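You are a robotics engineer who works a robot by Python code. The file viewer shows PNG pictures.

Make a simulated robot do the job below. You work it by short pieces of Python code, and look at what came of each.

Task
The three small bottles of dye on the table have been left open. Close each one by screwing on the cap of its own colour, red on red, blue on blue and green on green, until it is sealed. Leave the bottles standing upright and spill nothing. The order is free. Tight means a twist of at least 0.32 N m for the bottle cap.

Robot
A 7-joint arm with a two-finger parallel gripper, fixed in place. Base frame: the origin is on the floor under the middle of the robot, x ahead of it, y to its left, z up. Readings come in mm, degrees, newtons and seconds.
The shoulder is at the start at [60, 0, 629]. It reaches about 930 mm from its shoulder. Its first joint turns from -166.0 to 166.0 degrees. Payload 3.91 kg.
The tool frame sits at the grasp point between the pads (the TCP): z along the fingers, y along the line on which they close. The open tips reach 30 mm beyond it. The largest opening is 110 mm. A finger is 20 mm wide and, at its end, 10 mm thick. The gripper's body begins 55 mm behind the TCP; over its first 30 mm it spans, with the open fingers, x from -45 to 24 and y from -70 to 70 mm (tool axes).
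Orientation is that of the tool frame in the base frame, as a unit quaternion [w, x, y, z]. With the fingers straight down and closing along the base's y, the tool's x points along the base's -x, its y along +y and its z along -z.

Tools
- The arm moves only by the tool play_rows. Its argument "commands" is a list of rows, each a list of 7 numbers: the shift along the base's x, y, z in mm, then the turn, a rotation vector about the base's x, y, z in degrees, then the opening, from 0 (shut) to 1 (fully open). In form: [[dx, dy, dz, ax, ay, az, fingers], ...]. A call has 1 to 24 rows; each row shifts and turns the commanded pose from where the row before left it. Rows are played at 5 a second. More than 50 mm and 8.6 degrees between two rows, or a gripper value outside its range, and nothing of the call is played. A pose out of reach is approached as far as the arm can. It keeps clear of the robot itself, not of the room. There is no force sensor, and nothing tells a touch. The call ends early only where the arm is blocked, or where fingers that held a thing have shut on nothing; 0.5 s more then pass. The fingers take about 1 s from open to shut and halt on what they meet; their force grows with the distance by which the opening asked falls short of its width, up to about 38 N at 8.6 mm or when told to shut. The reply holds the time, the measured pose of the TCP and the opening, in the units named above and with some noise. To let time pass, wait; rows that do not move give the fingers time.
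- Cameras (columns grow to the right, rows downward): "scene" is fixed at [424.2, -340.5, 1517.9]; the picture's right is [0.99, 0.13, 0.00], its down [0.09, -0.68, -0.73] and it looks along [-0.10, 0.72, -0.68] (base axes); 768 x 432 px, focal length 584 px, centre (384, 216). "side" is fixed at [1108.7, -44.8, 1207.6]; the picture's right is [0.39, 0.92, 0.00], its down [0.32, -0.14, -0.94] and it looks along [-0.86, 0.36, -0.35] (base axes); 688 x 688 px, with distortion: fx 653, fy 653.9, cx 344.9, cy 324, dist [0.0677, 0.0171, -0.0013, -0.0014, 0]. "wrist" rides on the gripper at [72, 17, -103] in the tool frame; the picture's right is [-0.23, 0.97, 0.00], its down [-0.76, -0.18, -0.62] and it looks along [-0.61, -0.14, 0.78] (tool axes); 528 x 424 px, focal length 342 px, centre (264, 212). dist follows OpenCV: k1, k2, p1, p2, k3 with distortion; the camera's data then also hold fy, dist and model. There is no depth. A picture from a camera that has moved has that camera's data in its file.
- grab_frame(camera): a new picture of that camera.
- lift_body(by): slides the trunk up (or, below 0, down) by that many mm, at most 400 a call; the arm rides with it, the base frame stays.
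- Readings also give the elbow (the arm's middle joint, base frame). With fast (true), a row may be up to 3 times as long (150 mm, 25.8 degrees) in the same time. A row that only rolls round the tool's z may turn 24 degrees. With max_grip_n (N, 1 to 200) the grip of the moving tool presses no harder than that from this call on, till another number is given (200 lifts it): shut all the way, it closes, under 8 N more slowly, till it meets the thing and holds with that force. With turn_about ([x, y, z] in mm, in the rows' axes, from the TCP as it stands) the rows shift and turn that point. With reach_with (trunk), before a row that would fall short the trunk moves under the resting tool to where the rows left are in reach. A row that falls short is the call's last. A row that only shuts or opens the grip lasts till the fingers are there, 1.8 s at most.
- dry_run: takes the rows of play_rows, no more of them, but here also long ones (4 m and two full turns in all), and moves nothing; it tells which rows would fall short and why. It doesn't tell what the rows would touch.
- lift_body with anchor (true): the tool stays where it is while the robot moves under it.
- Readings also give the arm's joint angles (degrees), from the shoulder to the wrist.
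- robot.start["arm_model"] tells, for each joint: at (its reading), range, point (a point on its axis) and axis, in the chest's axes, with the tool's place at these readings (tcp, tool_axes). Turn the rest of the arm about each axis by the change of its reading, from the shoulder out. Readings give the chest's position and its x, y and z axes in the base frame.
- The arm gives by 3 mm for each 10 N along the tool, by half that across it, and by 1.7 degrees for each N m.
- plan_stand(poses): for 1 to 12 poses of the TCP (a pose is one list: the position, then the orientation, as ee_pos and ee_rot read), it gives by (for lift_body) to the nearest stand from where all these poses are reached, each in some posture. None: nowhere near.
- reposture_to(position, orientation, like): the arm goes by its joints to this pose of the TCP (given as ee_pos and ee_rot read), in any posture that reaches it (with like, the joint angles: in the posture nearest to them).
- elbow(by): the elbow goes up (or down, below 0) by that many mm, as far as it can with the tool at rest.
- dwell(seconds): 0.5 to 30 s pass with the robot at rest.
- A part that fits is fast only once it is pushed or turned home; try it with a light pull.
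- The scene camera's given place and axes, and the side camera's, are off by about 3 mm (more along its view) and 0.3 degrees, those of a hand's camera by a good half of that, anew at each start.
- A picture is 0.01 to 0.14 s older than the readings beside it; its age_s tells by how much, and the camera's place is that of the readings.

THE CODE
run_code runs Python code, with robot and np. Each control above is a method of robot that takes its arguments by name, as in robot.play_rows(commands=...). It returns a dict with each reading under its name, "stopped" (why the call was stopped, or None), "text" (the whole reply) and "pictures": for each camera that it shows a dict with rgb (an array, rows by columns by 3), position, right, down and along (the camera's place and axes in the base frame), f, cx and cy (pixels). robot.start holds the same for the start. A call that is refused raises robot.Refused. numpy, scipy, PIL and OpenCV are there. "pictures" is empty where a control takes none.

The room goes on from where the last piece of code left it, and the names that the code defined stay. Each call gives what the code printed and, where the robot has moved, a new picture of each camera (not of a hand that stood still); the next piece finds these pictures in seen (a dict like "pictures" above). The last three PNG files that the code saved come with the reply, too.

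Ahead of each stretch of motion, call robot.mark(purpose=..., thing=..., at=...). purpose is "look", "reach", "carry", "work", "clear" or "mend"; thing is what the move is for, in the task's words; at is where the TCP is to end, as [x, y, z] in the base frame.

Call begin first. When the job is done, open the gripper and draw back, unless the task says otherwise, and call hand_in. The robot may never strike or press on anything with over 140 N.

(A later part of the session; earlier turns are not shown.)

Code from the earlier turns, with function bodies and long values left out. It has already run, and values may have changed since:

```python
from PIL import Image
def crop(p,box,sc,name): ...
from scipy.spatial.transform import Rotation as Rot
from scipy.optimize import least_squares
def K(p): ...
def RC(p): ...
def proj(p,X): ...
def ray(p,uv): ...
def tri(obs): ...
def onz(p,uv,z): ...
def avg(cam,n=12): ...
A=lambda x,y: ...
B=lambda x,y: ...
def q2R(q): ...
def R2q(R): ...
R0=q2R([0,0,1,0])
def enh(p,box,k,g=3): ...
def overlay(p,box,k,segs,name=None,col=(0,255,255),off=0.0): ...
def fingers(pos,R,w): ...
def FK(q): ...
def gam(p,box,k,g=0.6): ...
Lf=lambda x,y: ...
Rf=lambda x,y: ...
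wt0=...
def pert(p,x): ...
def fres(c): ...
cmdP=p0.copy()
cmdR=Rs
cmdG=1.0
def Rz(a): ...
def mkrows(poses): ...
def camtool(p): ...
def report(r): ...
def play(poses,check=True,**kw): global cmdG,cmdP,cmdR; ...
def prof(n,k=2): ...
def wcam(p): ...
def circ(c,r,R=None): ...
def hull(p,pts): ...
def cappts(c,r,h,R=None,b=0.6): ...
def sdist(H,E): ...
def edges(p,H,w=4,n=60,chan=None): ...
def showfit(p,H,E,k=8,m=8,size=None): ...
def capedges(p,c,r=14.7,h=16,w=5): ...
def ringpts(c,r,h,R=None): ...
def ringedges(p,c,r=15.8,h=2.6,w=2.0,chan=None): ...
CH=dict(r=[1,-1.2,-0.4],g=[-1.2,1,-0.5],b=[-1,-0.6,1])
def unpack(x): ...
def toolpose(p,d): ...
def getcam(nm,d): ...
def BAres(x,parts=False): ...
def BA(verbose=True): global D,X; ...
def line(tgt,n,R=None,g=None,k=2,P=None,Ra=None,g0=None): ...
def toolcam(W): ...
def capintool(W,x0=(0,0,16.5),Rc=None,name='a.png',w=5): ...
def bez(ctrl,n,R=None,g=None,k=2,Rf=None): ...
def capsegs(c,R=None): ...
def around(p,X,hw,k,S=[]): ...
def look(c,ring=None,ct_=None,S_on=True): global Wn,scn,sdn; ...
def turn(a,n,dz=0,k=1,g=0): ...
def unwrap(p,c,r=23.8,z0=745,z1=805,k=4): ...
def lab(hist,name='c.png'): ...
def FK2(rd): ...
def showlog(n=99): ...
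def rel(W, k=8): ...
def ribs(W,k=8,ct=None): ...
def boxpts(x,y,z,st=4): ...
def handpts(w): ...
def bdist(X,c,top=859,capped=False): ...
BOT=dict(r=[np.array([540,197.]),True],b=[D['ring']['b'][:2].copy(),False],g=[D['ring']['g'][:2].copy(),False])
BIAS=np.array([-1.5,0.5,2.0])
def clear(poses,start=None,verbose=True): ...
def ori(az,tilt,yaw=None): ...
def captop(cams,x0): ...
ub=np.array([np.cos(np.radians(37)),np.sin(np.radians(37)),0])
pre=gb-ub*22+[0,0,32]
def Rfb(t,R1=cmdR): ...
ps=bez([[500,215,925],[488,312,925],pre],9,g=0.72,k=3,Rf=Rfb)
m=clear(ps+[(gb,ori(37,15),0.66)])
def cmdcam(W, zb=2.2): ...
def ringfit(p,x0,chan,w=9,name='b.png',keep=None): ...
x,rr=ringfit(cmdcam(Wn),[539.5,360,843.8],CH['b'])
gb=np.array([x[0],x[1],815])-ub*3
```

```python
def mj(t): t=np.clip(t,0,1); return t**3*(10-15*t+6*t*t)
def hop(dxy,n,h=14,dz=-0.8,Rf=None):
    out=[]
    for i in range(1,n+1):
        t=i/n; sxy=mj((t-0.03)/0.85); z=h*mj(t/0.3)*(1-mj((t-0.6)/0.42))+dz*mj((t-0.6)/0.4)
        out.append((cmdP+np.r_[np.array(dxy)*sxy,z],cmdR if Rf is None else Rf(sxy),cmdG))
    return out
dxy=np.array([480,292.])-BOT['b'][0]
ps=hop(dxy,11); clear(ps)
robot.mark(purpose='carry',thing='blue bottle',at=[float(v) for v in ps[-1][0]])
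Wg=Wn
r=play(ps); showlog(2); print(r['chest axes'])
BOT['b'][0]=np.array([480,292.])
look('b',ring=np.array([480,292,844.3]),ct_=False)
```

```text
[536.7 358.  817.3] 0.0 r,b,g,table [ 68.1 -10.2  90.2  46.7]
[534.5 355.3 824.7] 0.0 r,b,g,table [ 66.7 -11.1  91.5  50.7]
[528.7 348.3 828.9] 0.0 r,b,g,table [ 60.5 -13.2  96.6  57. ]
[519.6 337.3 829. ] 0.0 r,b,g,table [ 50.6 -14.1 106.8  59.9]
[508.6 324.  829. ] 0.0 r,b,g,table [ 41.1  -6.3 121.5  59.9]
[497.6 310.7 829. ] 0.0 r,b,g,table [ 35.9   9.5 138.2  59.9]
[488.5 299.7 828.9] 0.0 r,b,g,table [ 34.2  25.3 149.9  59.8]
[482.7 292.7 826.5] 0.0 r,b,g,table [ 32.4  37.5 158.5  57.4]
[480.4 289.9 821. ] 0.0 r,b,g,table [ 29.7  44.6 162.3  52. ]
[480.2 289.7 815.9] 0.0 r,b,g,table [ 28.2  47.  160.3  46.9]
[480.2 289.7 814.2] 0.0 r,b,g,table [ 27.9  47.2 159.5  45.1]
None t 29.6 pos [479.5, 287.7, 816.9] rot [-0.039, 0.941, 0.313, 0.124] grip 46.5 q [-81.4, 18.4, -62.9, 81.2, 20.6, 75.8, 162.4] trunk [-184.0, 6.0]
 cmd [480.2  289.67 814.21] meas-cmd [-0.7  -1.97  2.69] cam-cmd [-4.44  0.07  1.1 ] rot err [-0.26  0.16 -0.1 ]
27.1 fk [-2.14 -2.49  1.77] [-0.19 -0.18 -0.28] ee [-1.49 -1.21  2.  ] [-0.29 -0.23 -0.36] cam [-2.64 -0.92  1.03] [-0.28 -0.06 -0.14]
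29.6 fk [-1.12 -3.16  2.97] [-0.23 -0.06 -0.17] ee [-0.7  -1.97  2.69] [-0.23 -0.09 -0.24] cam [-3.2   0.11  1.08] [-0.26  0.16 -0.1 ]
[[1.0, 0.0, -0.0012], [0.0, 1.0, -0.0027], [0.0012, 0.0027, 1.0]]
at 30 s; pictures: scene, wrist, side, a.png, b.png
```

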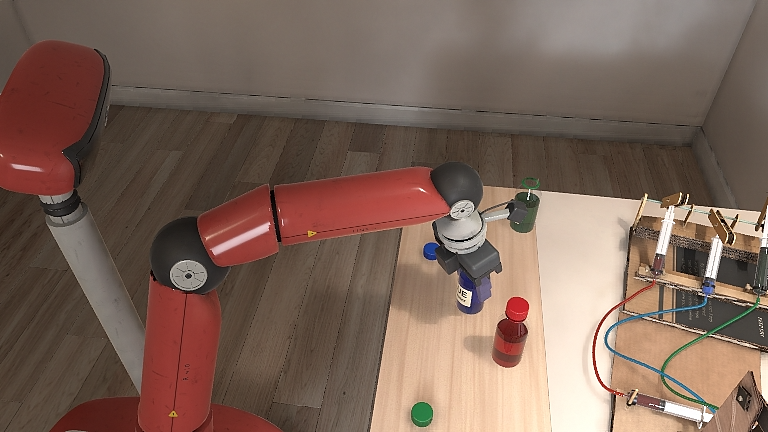

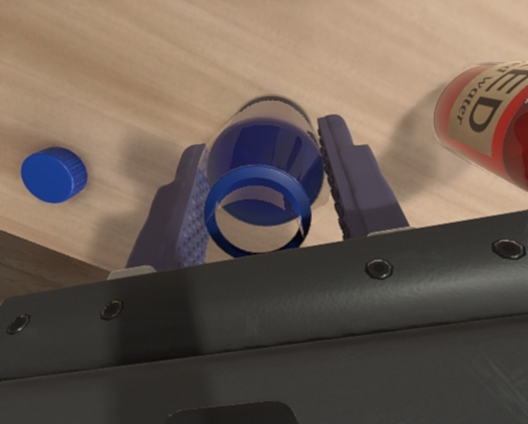

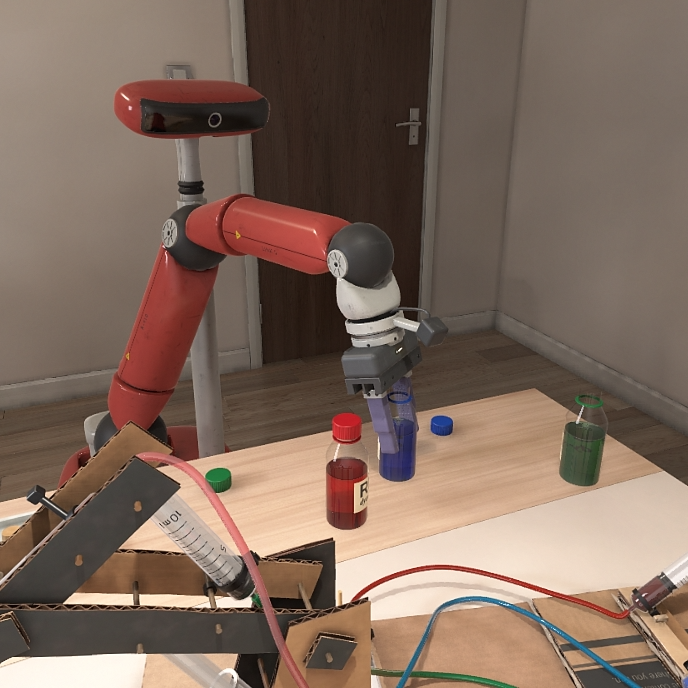

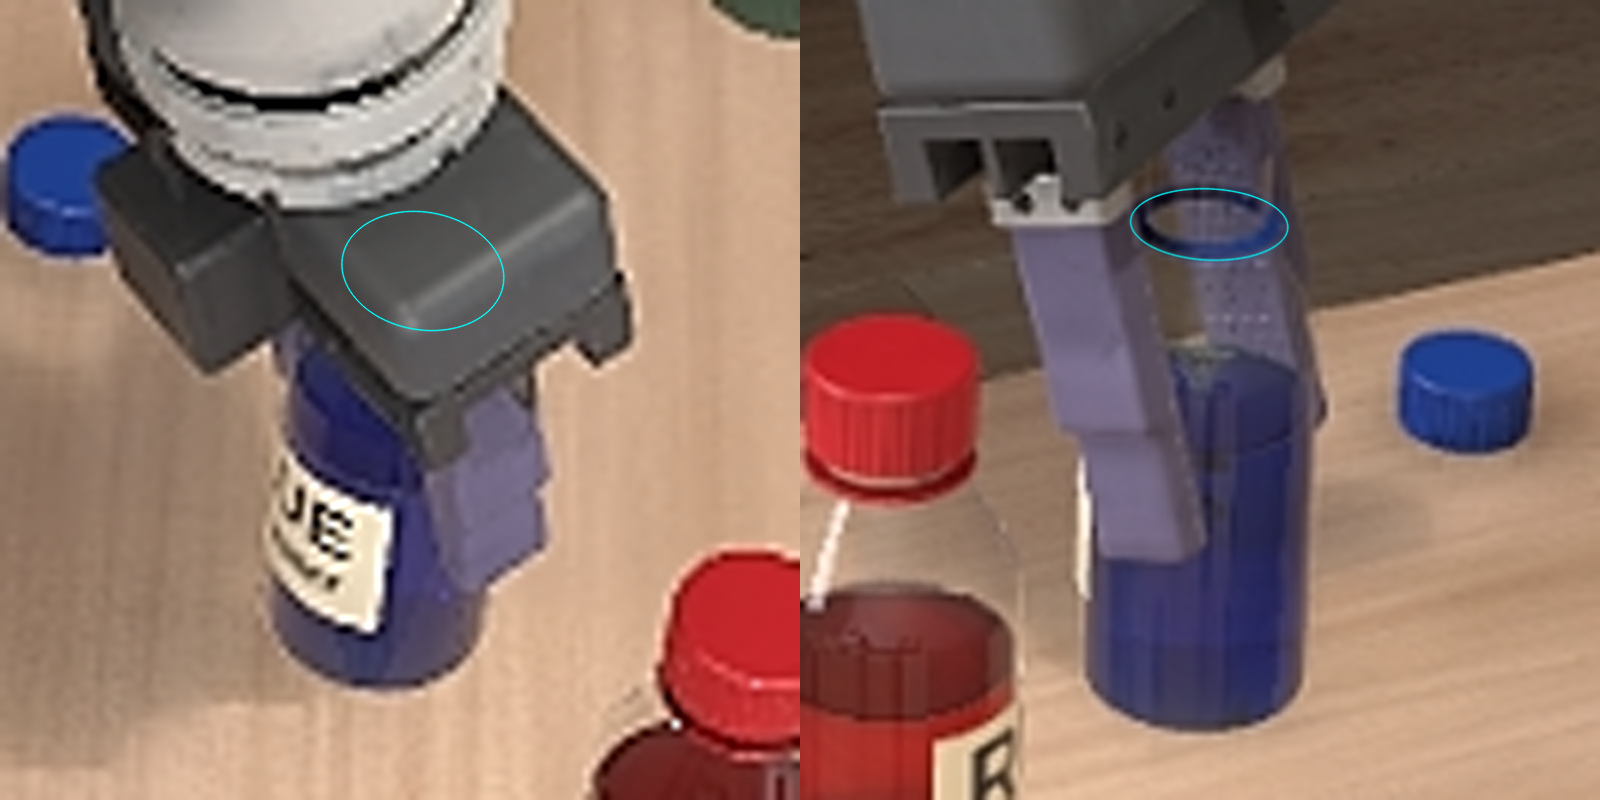

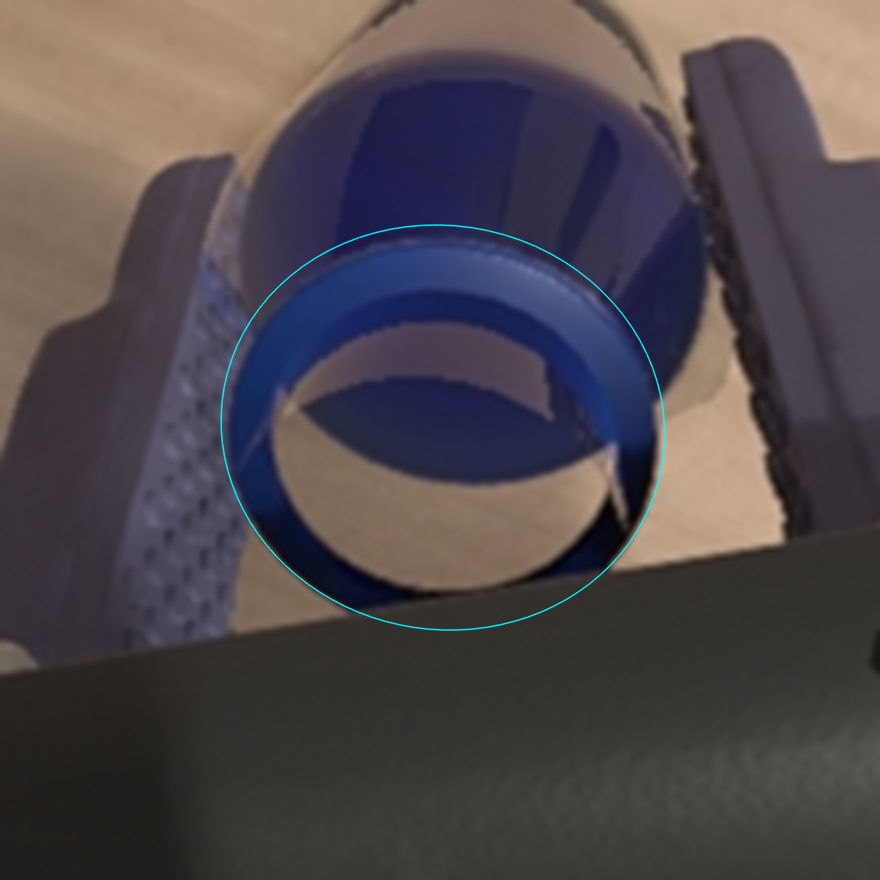

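```python
class plan:
    def __enter__(s): s.sv=(cmdP.copy(),cmdR,cmdG); return s
    def __exit__(s,*a):
        global cmdP,cmdR,cmdG; cmdP,cmdR,cmdG=s.sv
    def add(s,ps):
        global cmdP,cmdR,cmdG; cmdP,cmdR,cmdG=np.array(ps[-1][0],float),ps[-1][1],ps[-1][2]; return ps
capb=np.r_[D['cap']['b'][:2]+[2.2,0.3],805]
with plan() as pl:
    a=pl.add([(cmdP,cmdR,0.64)])
    a+=pl.add(bez([cmdP-ub*15+[0,0,55],[455,290,902]],5,R=Rz(-143)*R0,k=1))
    b=pl.add(bez([[420,340,925],[411,398.5,890],capb],15,g=0.48,k=2,Rf=lambda t:Rz(-143+308*t)*R0))
m=clear(a+b); print(robot.dry_run(commands=mkrows(a+b))['text'])
m=clear((a+b)[1:],start=a[0],verbose=False); print(m)
if m.min()>7:
    robot.mark(purpose='clear',thing='blue bottle',at=[455,290,902])
    r=play(a)
    robot.mark(purpose='reach',thing='blue cap',at=[411,398.5,771])
    r=play(b,max_grip_n=200)
    Wn,_=avg('wrist',8); p=cmdcam(Wn)
    E,x=capedges(p,[*capb[:2],754.5],D['cr'],D['ch'],w=7); print(x)
    Image.fromarray(showfit(p,hull(p,cappts(x,D['cr'],D['ch'])),E,size=600)).save('a.png')
```

```text
[480.2 289.7 814.2] 0.64 r,b,g,table [ 27.9 -10.2 159.5  45.1]
[477.7 288.  825.3] 0.64 r,b,g,table [ 28.8  10.6 160.6  48.8]
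[472.3 285.7 847.6] 0.64 r,b,g,table [ 36.7  10.3 164.9  63.8]
[466.1 285.4 869.7] 0.64 r,b,g,table [ 44.4  11.  171.7  86.3]
[459.  287.6 891.5] 0.64 r,b,g,table [ 53.   14.2 178.1 108.7]
[455. 290. 902.] 0.64 r,b,g,table [ 62.7  14.9 182.9 127.2]
[452.5 293.7 903.6] 0.64 r,b,g,table [ 68.2  15.9 179.1 135. ]
[447.6 301.4 906.2] 0.63 r,b,g,table [ 73.9  16.5 175.8 137. ]
[440.6 313.6 908.5] 0.62 r,b,g,table [ 87.   19.  169.5 139.5]
[434.2 326.3 908.7] 0.6 r,b,g,table [112.5  21.3 165.7 141.1]
[428.6 339.1 906.3] 0.59 r,b,g,table [143.   39.8 157.6 138.8]
[423.8 351.6 901.4] 0.58 r,b,g,table [153.3  56.6 151.4 133.9]
[419.9 363.1 894. ] 0.57 r,b,g,table [149.7  48.2 150.9 126.5]
[416.9 373.1 884.4] 0.55 r,b,g,table [147.5  46.5 156.  116.9]
[414.7 381.5 873.1] 0.54 r,b,g,table [151.3  50.6 154.2 105.6]
[413.2 388.1 860.5] 0.53 r,b,g,table [150.8  52.9 140.2  93. ]
[412.2 392.9 847.2] 0.52 r,b,g,table [149.1  63.  117.8  79.7]
[411.7 396.2 833.3] 0.5 r,b,g,table [127.9  63.7 113.5  65.8]
[411.4 398.  819.2] 0.49 r,b,g,table [115.9  49.2 107.2  51.7]
[411.3 398.5 809.7] 0.48 r,b,g,table [114.4  42.1 106.9  42.2]
[411.4 398.6 805. ] 0.48 r,b,g,table [118.8  42.5 109.6  37.5]
every row is in reach
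[ 28.78  10.26 106.93  37.5 ]
None t 31.6 pos [453.9, 288.2, 904.8] rot [0.0, 0.949, 0.316, 0.001] grip 70.6 q [-65.6, 27.8, -58.3, 50.6, 25.5, 111.6, 163.7] trunk [-184.0, 6.0]
 cmd [455. 290. 902.] meas-cmd [-1.1 -1.8  2.8] cam-cmd [-3.61 -1.62  3.88] rot err [ 0.24  0.11 -0.12]
Traceback (most recent call last):
  File "code28", line 19, in <module>
    r=play(b,max_grip_n=200)
  File "code8", line 25, in play
    r=robot.play_rows(commands=rows,**kw)
Refused: row 2 steps farther than a row can; nothing moved
at 32 s; pictures: scene, wrist, side
```

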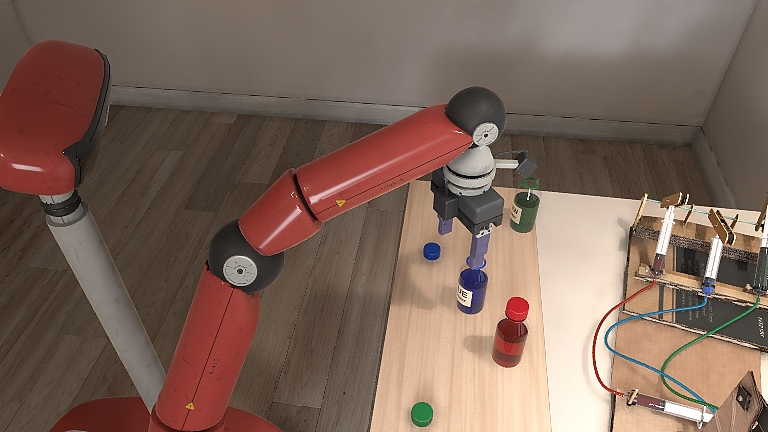

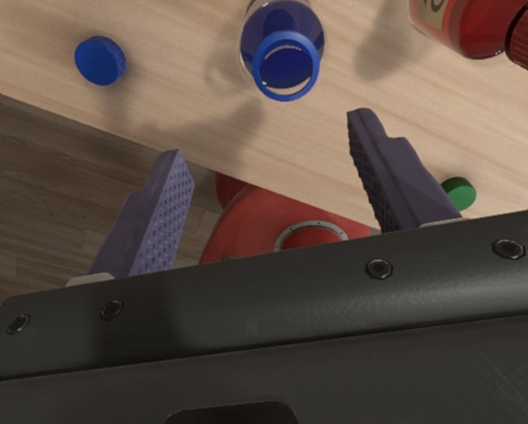

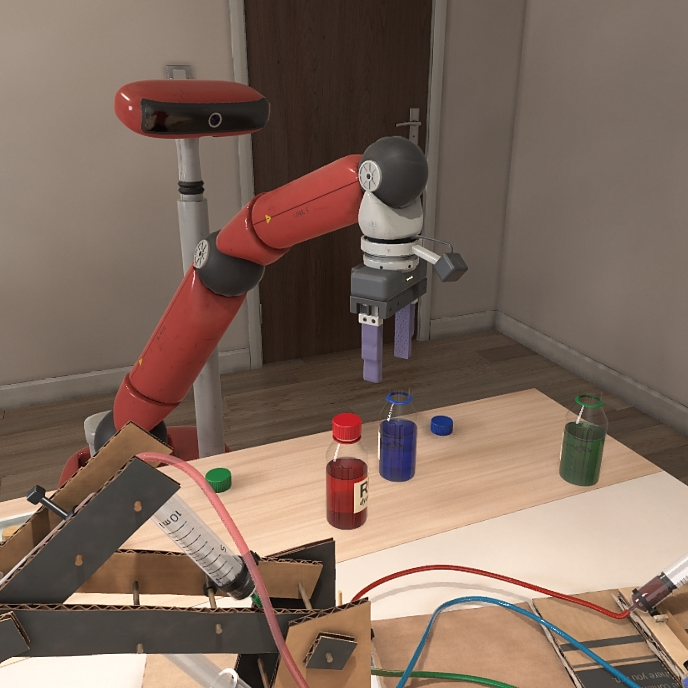

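```python
def ringtri(c,x0):
    global scn,sdn,Wn
    Wn,_=avg('wrist',8); scn,_=avg('scene',15); sdn,_=avg('side',15)
    cams=[pert(scn,D['sc']),pert(sdn,D['sd'])]; ch=CH[c] if c!='g' else [-1,1.3,-0.3]
    Es=[ringedges(p,x0,D['rr'],D['rh'],chan=ch)[0] for p in cams]
    x=least_squares(lambda x:np.concatenate([sdist(hull(p,ringpts(x,D['rr'],D['rh'])),E) for p,E in zip(cams,Es)]),np.array(x0,float),loss='cauchy',f_scale=0.3).x
    Image.fromarray(np.hstack([showfit(p,hull(p,ringpts(x,D['rr'],D['rh'])),E) for p,E in zip(cams,Es)])).save('c.png')
    return x
ringb=ringtri('b',[480,291.5,844.3]); print(ringb)
ringb_cmd,_=ringfit(cmdcam(Wn),[482,292,843.8],CH['b']); print(ringb_cmd)
scb0,sdb0=scn,sdn
b=bez([[420,340,925],[411,398.5,890],capb],19,g=0.48,k=3,Rf=lambda t:Rz(-143+308*t)*R0)
print(clear(b,verbose=False))
r=play(b,max_grip_n=200,fast=True)
Wn,_=avg('wrist',8); p=cmdcam(Wn)
E,x=capedges(p,[*capb[:2],754.5],D['cr'],D['ch'],w=7); print(x)
Image.fromarray(showfit(p,hull(p,cappts(x,D['cr'],D['ch'])),E,size=600)).save('a.png')
```

```text
[480.59 291.62 844.4 ]
[482.29 291.63 843.8 ]
[ 67.39  15.89 106.9   37.5 ]
None t 35.9 pos [410.4, 398.9, 805.5] rot [0.003, 0.991, -0.132, 0.001] grip 52.0 q [-50.5, 23.5, -3.0, 63.6, 1.0, 92.8, -117.0] trunk [-184.0, 6.0]
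 cmd [411.36 398.57 805.  ] meas-cmd [-0.96  0.33  0.5 ] cam-cmd [-2.24  1.95  1.41] rot err [-0.18 -0.12 -0.18]
[410.43 398.73 756.44]
at 36 s; pictures: scene, wrist, side, c.png, b.png, a.png
```

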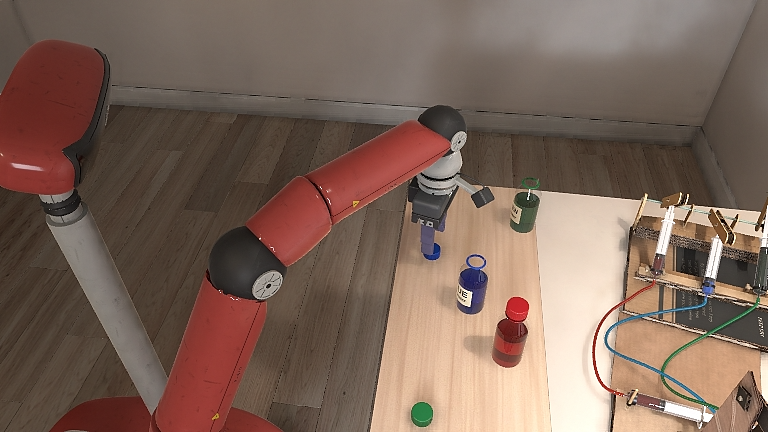

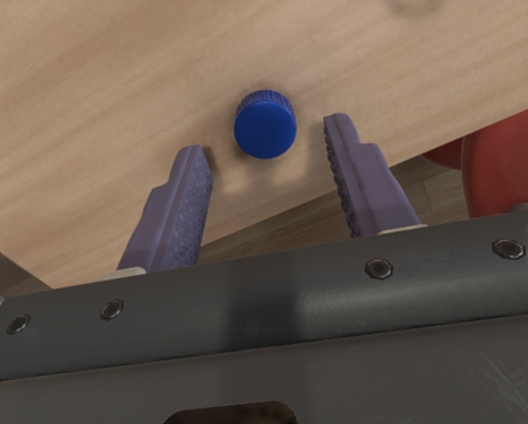

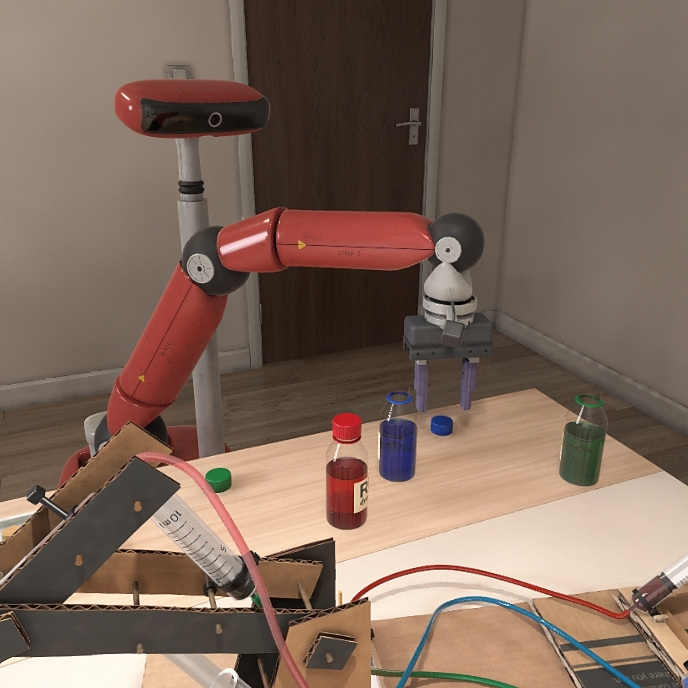

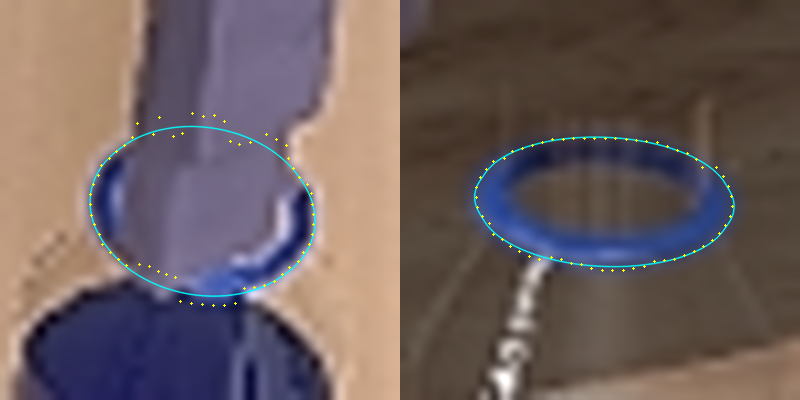

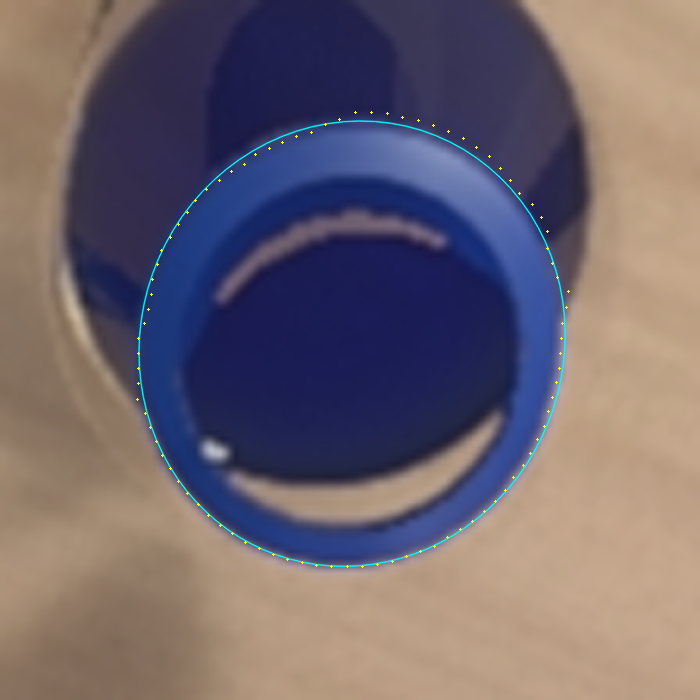

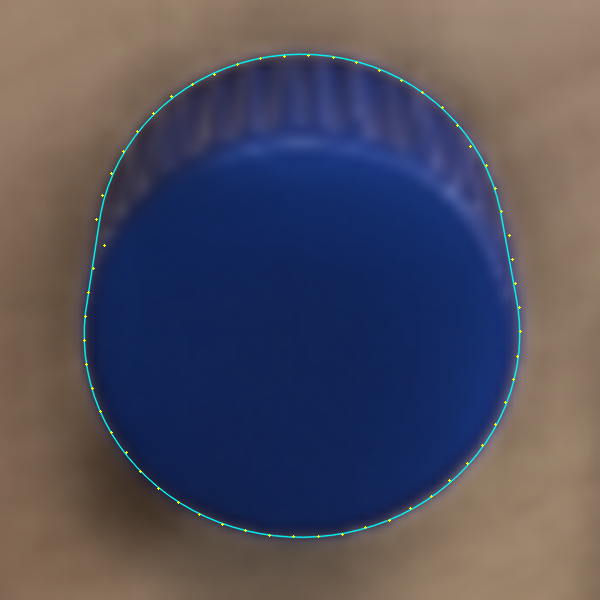

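```python
ringb=ringtri('b',[480.5,291.6,844.3]); print(ringb)
ps=line([410.3,398.7,770.6],5,g=0.37); print(clear(ps,verbose=False))
r=play(ps)
W,_=avg('wrist',8); ct=capintool(W); print(ct)
assert abs(ct[0])<2.5 and abs(ct[1])<2.5 and 15.3<ct[2]<20
e=cmdR.apply([ct[0]-0.1,ct[1],ct[2]-17.0]); e=e if np.linalg.norm(e)>0.6 else e*0
r=play(([(cmdP+e,cmdR,0.33)] if e.any() else [])+[(cmdP+e,cmdR,0.0)])
W,_=avg('wrist',8); ct=capintool(W); print(ct)
```

```text
[480.58 291.59 844.38]
[118.2   27.64 105.62   3.1 ]
None t 37.3 pos [409.4, 398.0, 771.2] rot [0.001, 0.991, -0.131, -0.002] grip 42.0 q [-50.1, 22.8, -2.5, 70.4, 1.1, 86.9, -117.1] trunk [-184.0, 6.0]
 cmd [410.3 398.7 770.6] meas-cmd [-0.9 -0.7  0.6] cam-cmd [-1.71  0.51  1.65] rot err [-0.03  0.26  0.07]
[-0.8  -0.84 16.86]
None t 37.9 pos [408.2, 397.5, 771.8] rot [0.002, 0.991, -0.131, -0.002] grip 29.3 q [-50.2, 22.9, -2.4, 70.2, 1.1, 87.1, -117.0] trunk [-184.0, 6.0]
 cmd [409.65 399.74 770.74] meas-cmd [-1.45 -2.24  1.06] cam-cmd [0.18 1.42 0.4 ] rot err [-0.01  0.33 -0.04]
[ 0.3  -0.09 17.02]
at 38 s; pictures: scene, wrist, side, c.png, a.png
```

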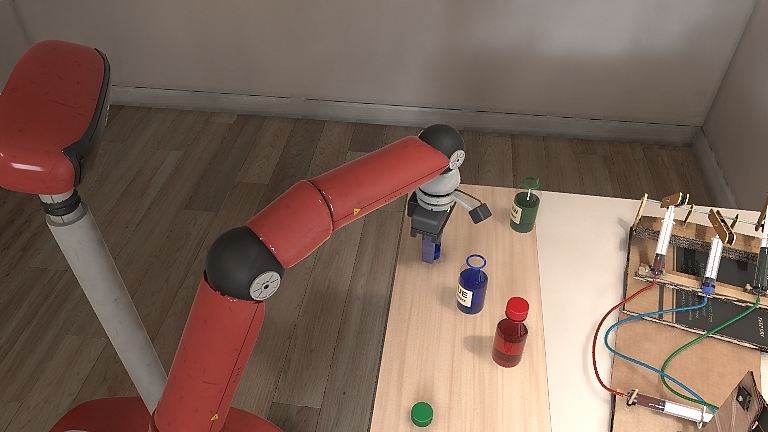

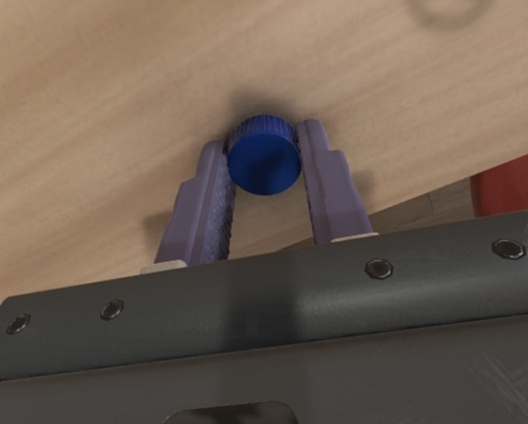

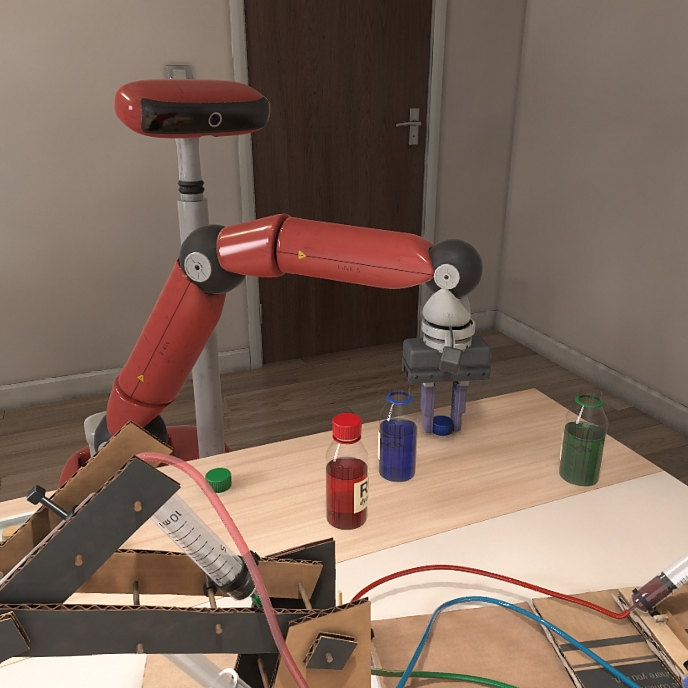

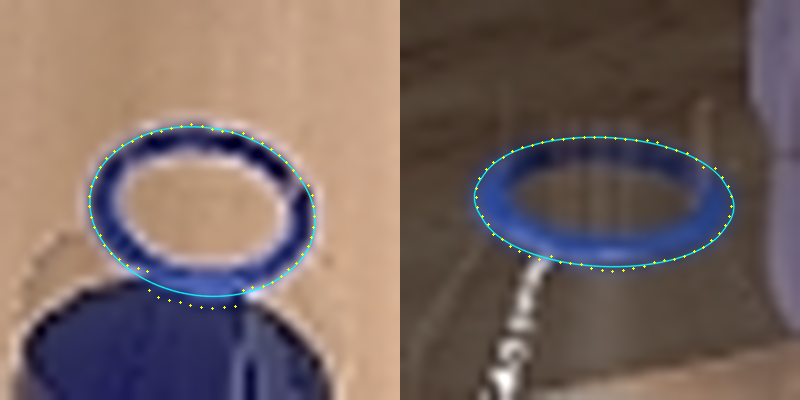

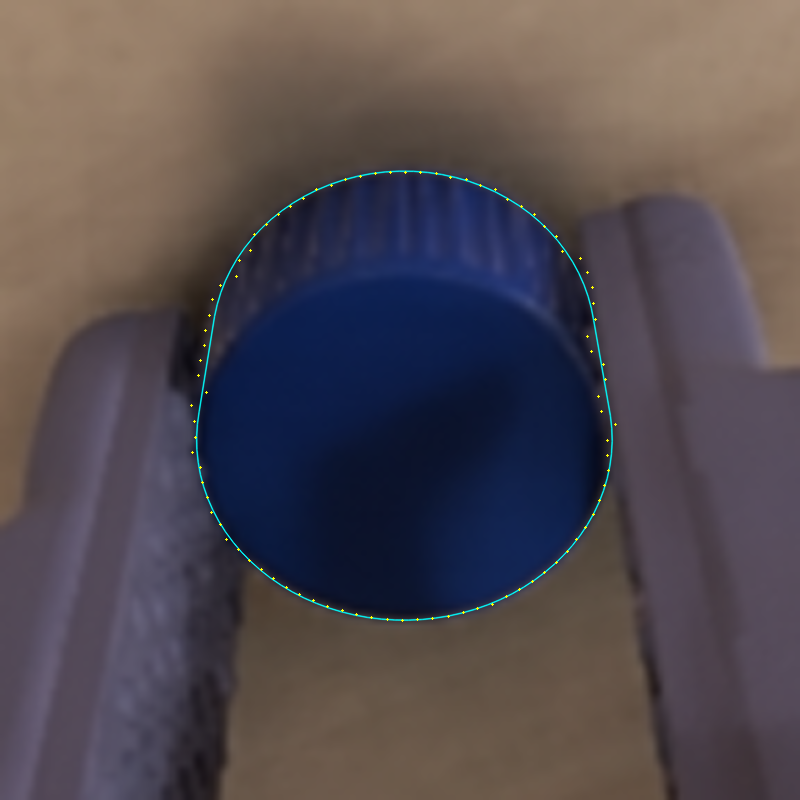

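```python
BOT['b'][0]=ringb[:2]
ps=bez([[410,398,880],[425,375,908],[481.7,291.2,901]],11,R=Rz(182)*R0,k=3)
print(clear(ps,verbose=False))
robot.mark(purpose='carry',thing='blue cap',at=[481,291,883])
r=play(ps); showlog(1); print(r['chest axes'])
def hoverlook(ring):
    global Wn,scn,sdn
    Wn,_=avg('wrist',10); scn,_=avg('scene',15); sdn,_=avg('side',15)
    ct=capintool(Wn,name=None); print('cap in tool',ct)
    cc=np.r_[ring[:2],cmdP[2]+1.5-ct[2]]
    S=capsegs(cc)+[circ(ring,D['rr'])]
    Image.fromarray(np.hstack([around(pert(scn,D['sc']),cc-[0,0,20],40,10,S),around(pert(sdn,D['sd']),cc-[0,0,20],40,10,S)])).save('a.png')
    p=cmdcam(Wn,1.5); c2=cmdP+[0,0,1.5]+cmdR.apply(ct)
    S=capsegs(c2)+[circ([c2[0],c2[1],843.8],15.45),circ([c2[0],c2[1],740],23.5)]
    Image.fromarray(around(p,c2-[0,0,30],100,6,S)).save('b.png')
hoverlook(ringb)
```

```text
[ 70.33  13.14 106.24   5.53]
None t 40.5 pos [482.9, 289.0, 902.9] rot [0.0, 1.0, 0.015, -0.002] grip 29.3 q [-34.1, 26.5, 0.4, 42.0, -0.1, 111.6, -147.3] trunk [-184.0, 6.0]
 cmd [481.7 291.2 901. ] meas-cmd [ 1.2 -2.2  1.9] cam-cmd [-2.1  -0.54  3.04] rot err [ 0.08  0.27 -0.25]
40.5 fk [ 0.03 -4.9   2.52] [-0.04  0.23 -0.29] ee [ 1.2 -2.2  1.9] [-0.    0.23 -0.28] cam [-1.1  -1.22  2.76] [ 0.08  0.27 -0.25]
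[[1.0, 0.0, -0.002], [0.0, 1.0, -0.0027], [0.002, 0.0027, 1.0]]
cap in tool [ 0.6  -0.08 16.66]
at 41 s; pictures: scene, wrist, side, a.png, b.png
```

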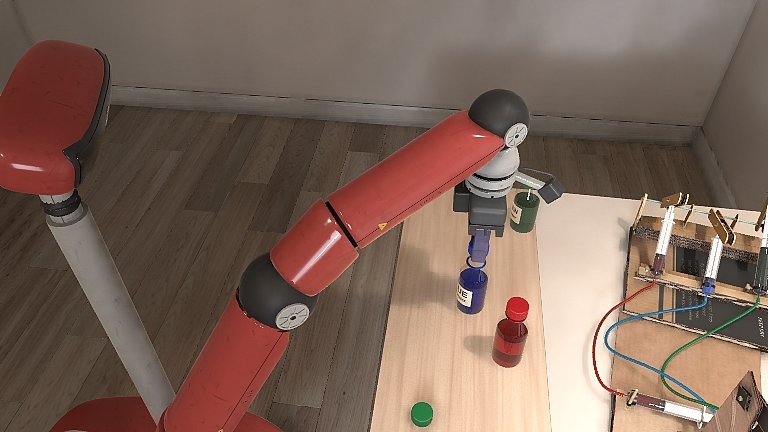

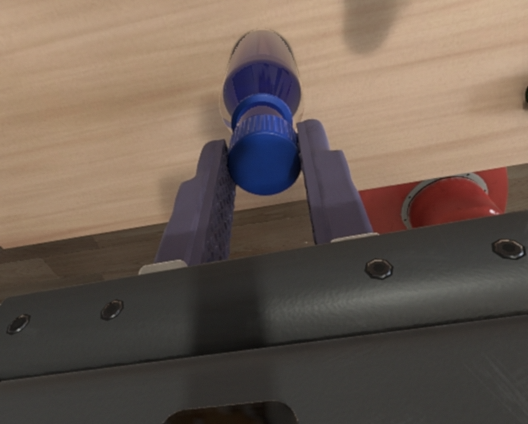

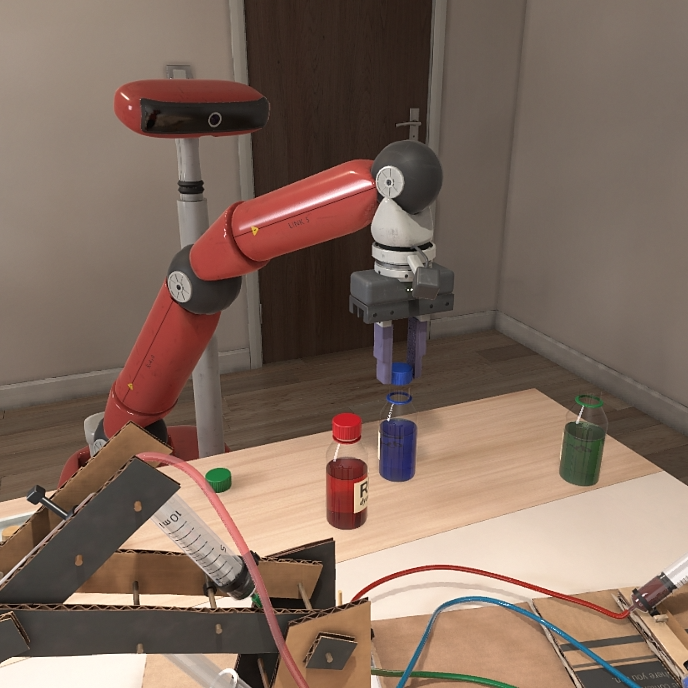

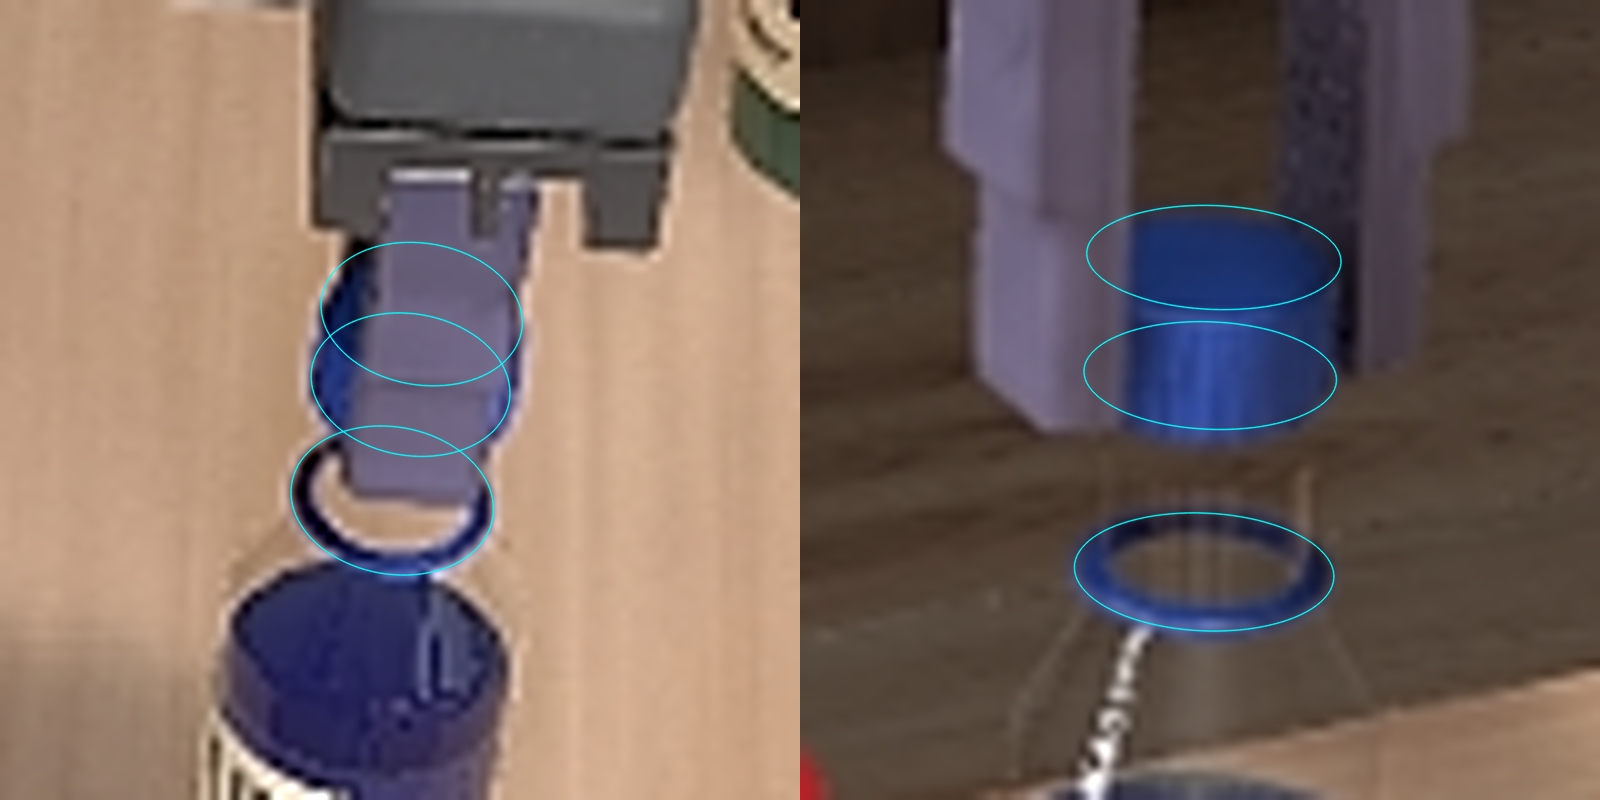

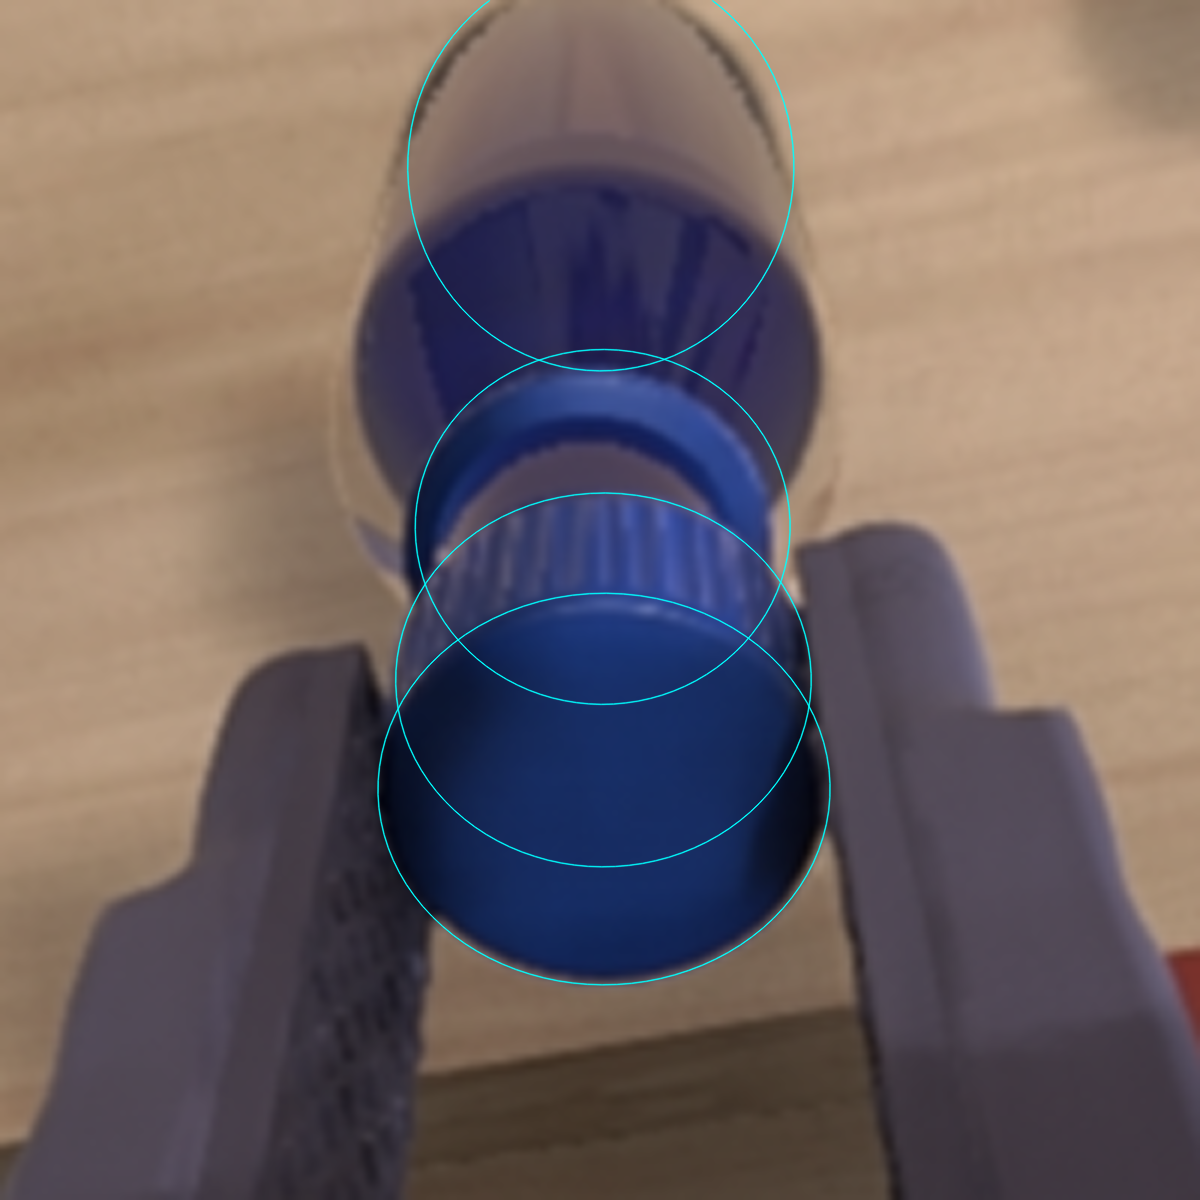

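```python
Whb=Wn
c0=cmdP.copy(); d=np.array([-1.0,1.0])
r=play([(c0+np.r_[d*f,z],cmdR,0) for f,z in ((0.8,-3),(1,-8),(1,-13),(1,-17),(1,-19.5))]); showlog(2); print(r['chest axes'])
look('b',ring=ringb)
HB=[('0',Wn,scn,sdn)]
```

```text
None t 41.8 pos [477.1, 290.1, 893.6] rot [-0.004, 1.0, 0.014, 0.009] grip 29.4 q [-34.3, 23.9, 0.5, 48.1, -0.4, 106.8, -147.0] trunk [-184.0, 6.0]
 cmd [480.7 292.2 881.5] meas-cmd [-3.6 -2.1 12.1] cam-cmd [-3.98 -1.01 12.76] rot err [ 0.59 -1.06 -0.25]
40.5 fk [ 0.03 -4.9   2.52] [-0.04  0.23 -0.29] ee [ 1.2 -2.2  1.9] [-0.    0.23 -0.28] cam [-1.1  -1.22  2.76] [ 0.08  0.27 -0.25]
41.8 fk [-3.16 -5.79 13.08] [ 0.56 -1.09 -0.38] ee [-3.6 -2.1 12.1] [ 0.48 -1.02 -0.4 ] cam [-2.97 -1.69 12.49] [ 0.59 -1.06 -0.25]
[[1.0, -0.0001, -0.0002], [0.0001, 1.0, -0.0015], [0.0002, 0.0015, 1.0]]
cap in tool [ 1.05  0.04 16.16] cap top [479.08 290.67 877.85]
at 42 s; pictures: scene, wrist, side, a.png, b.png
```

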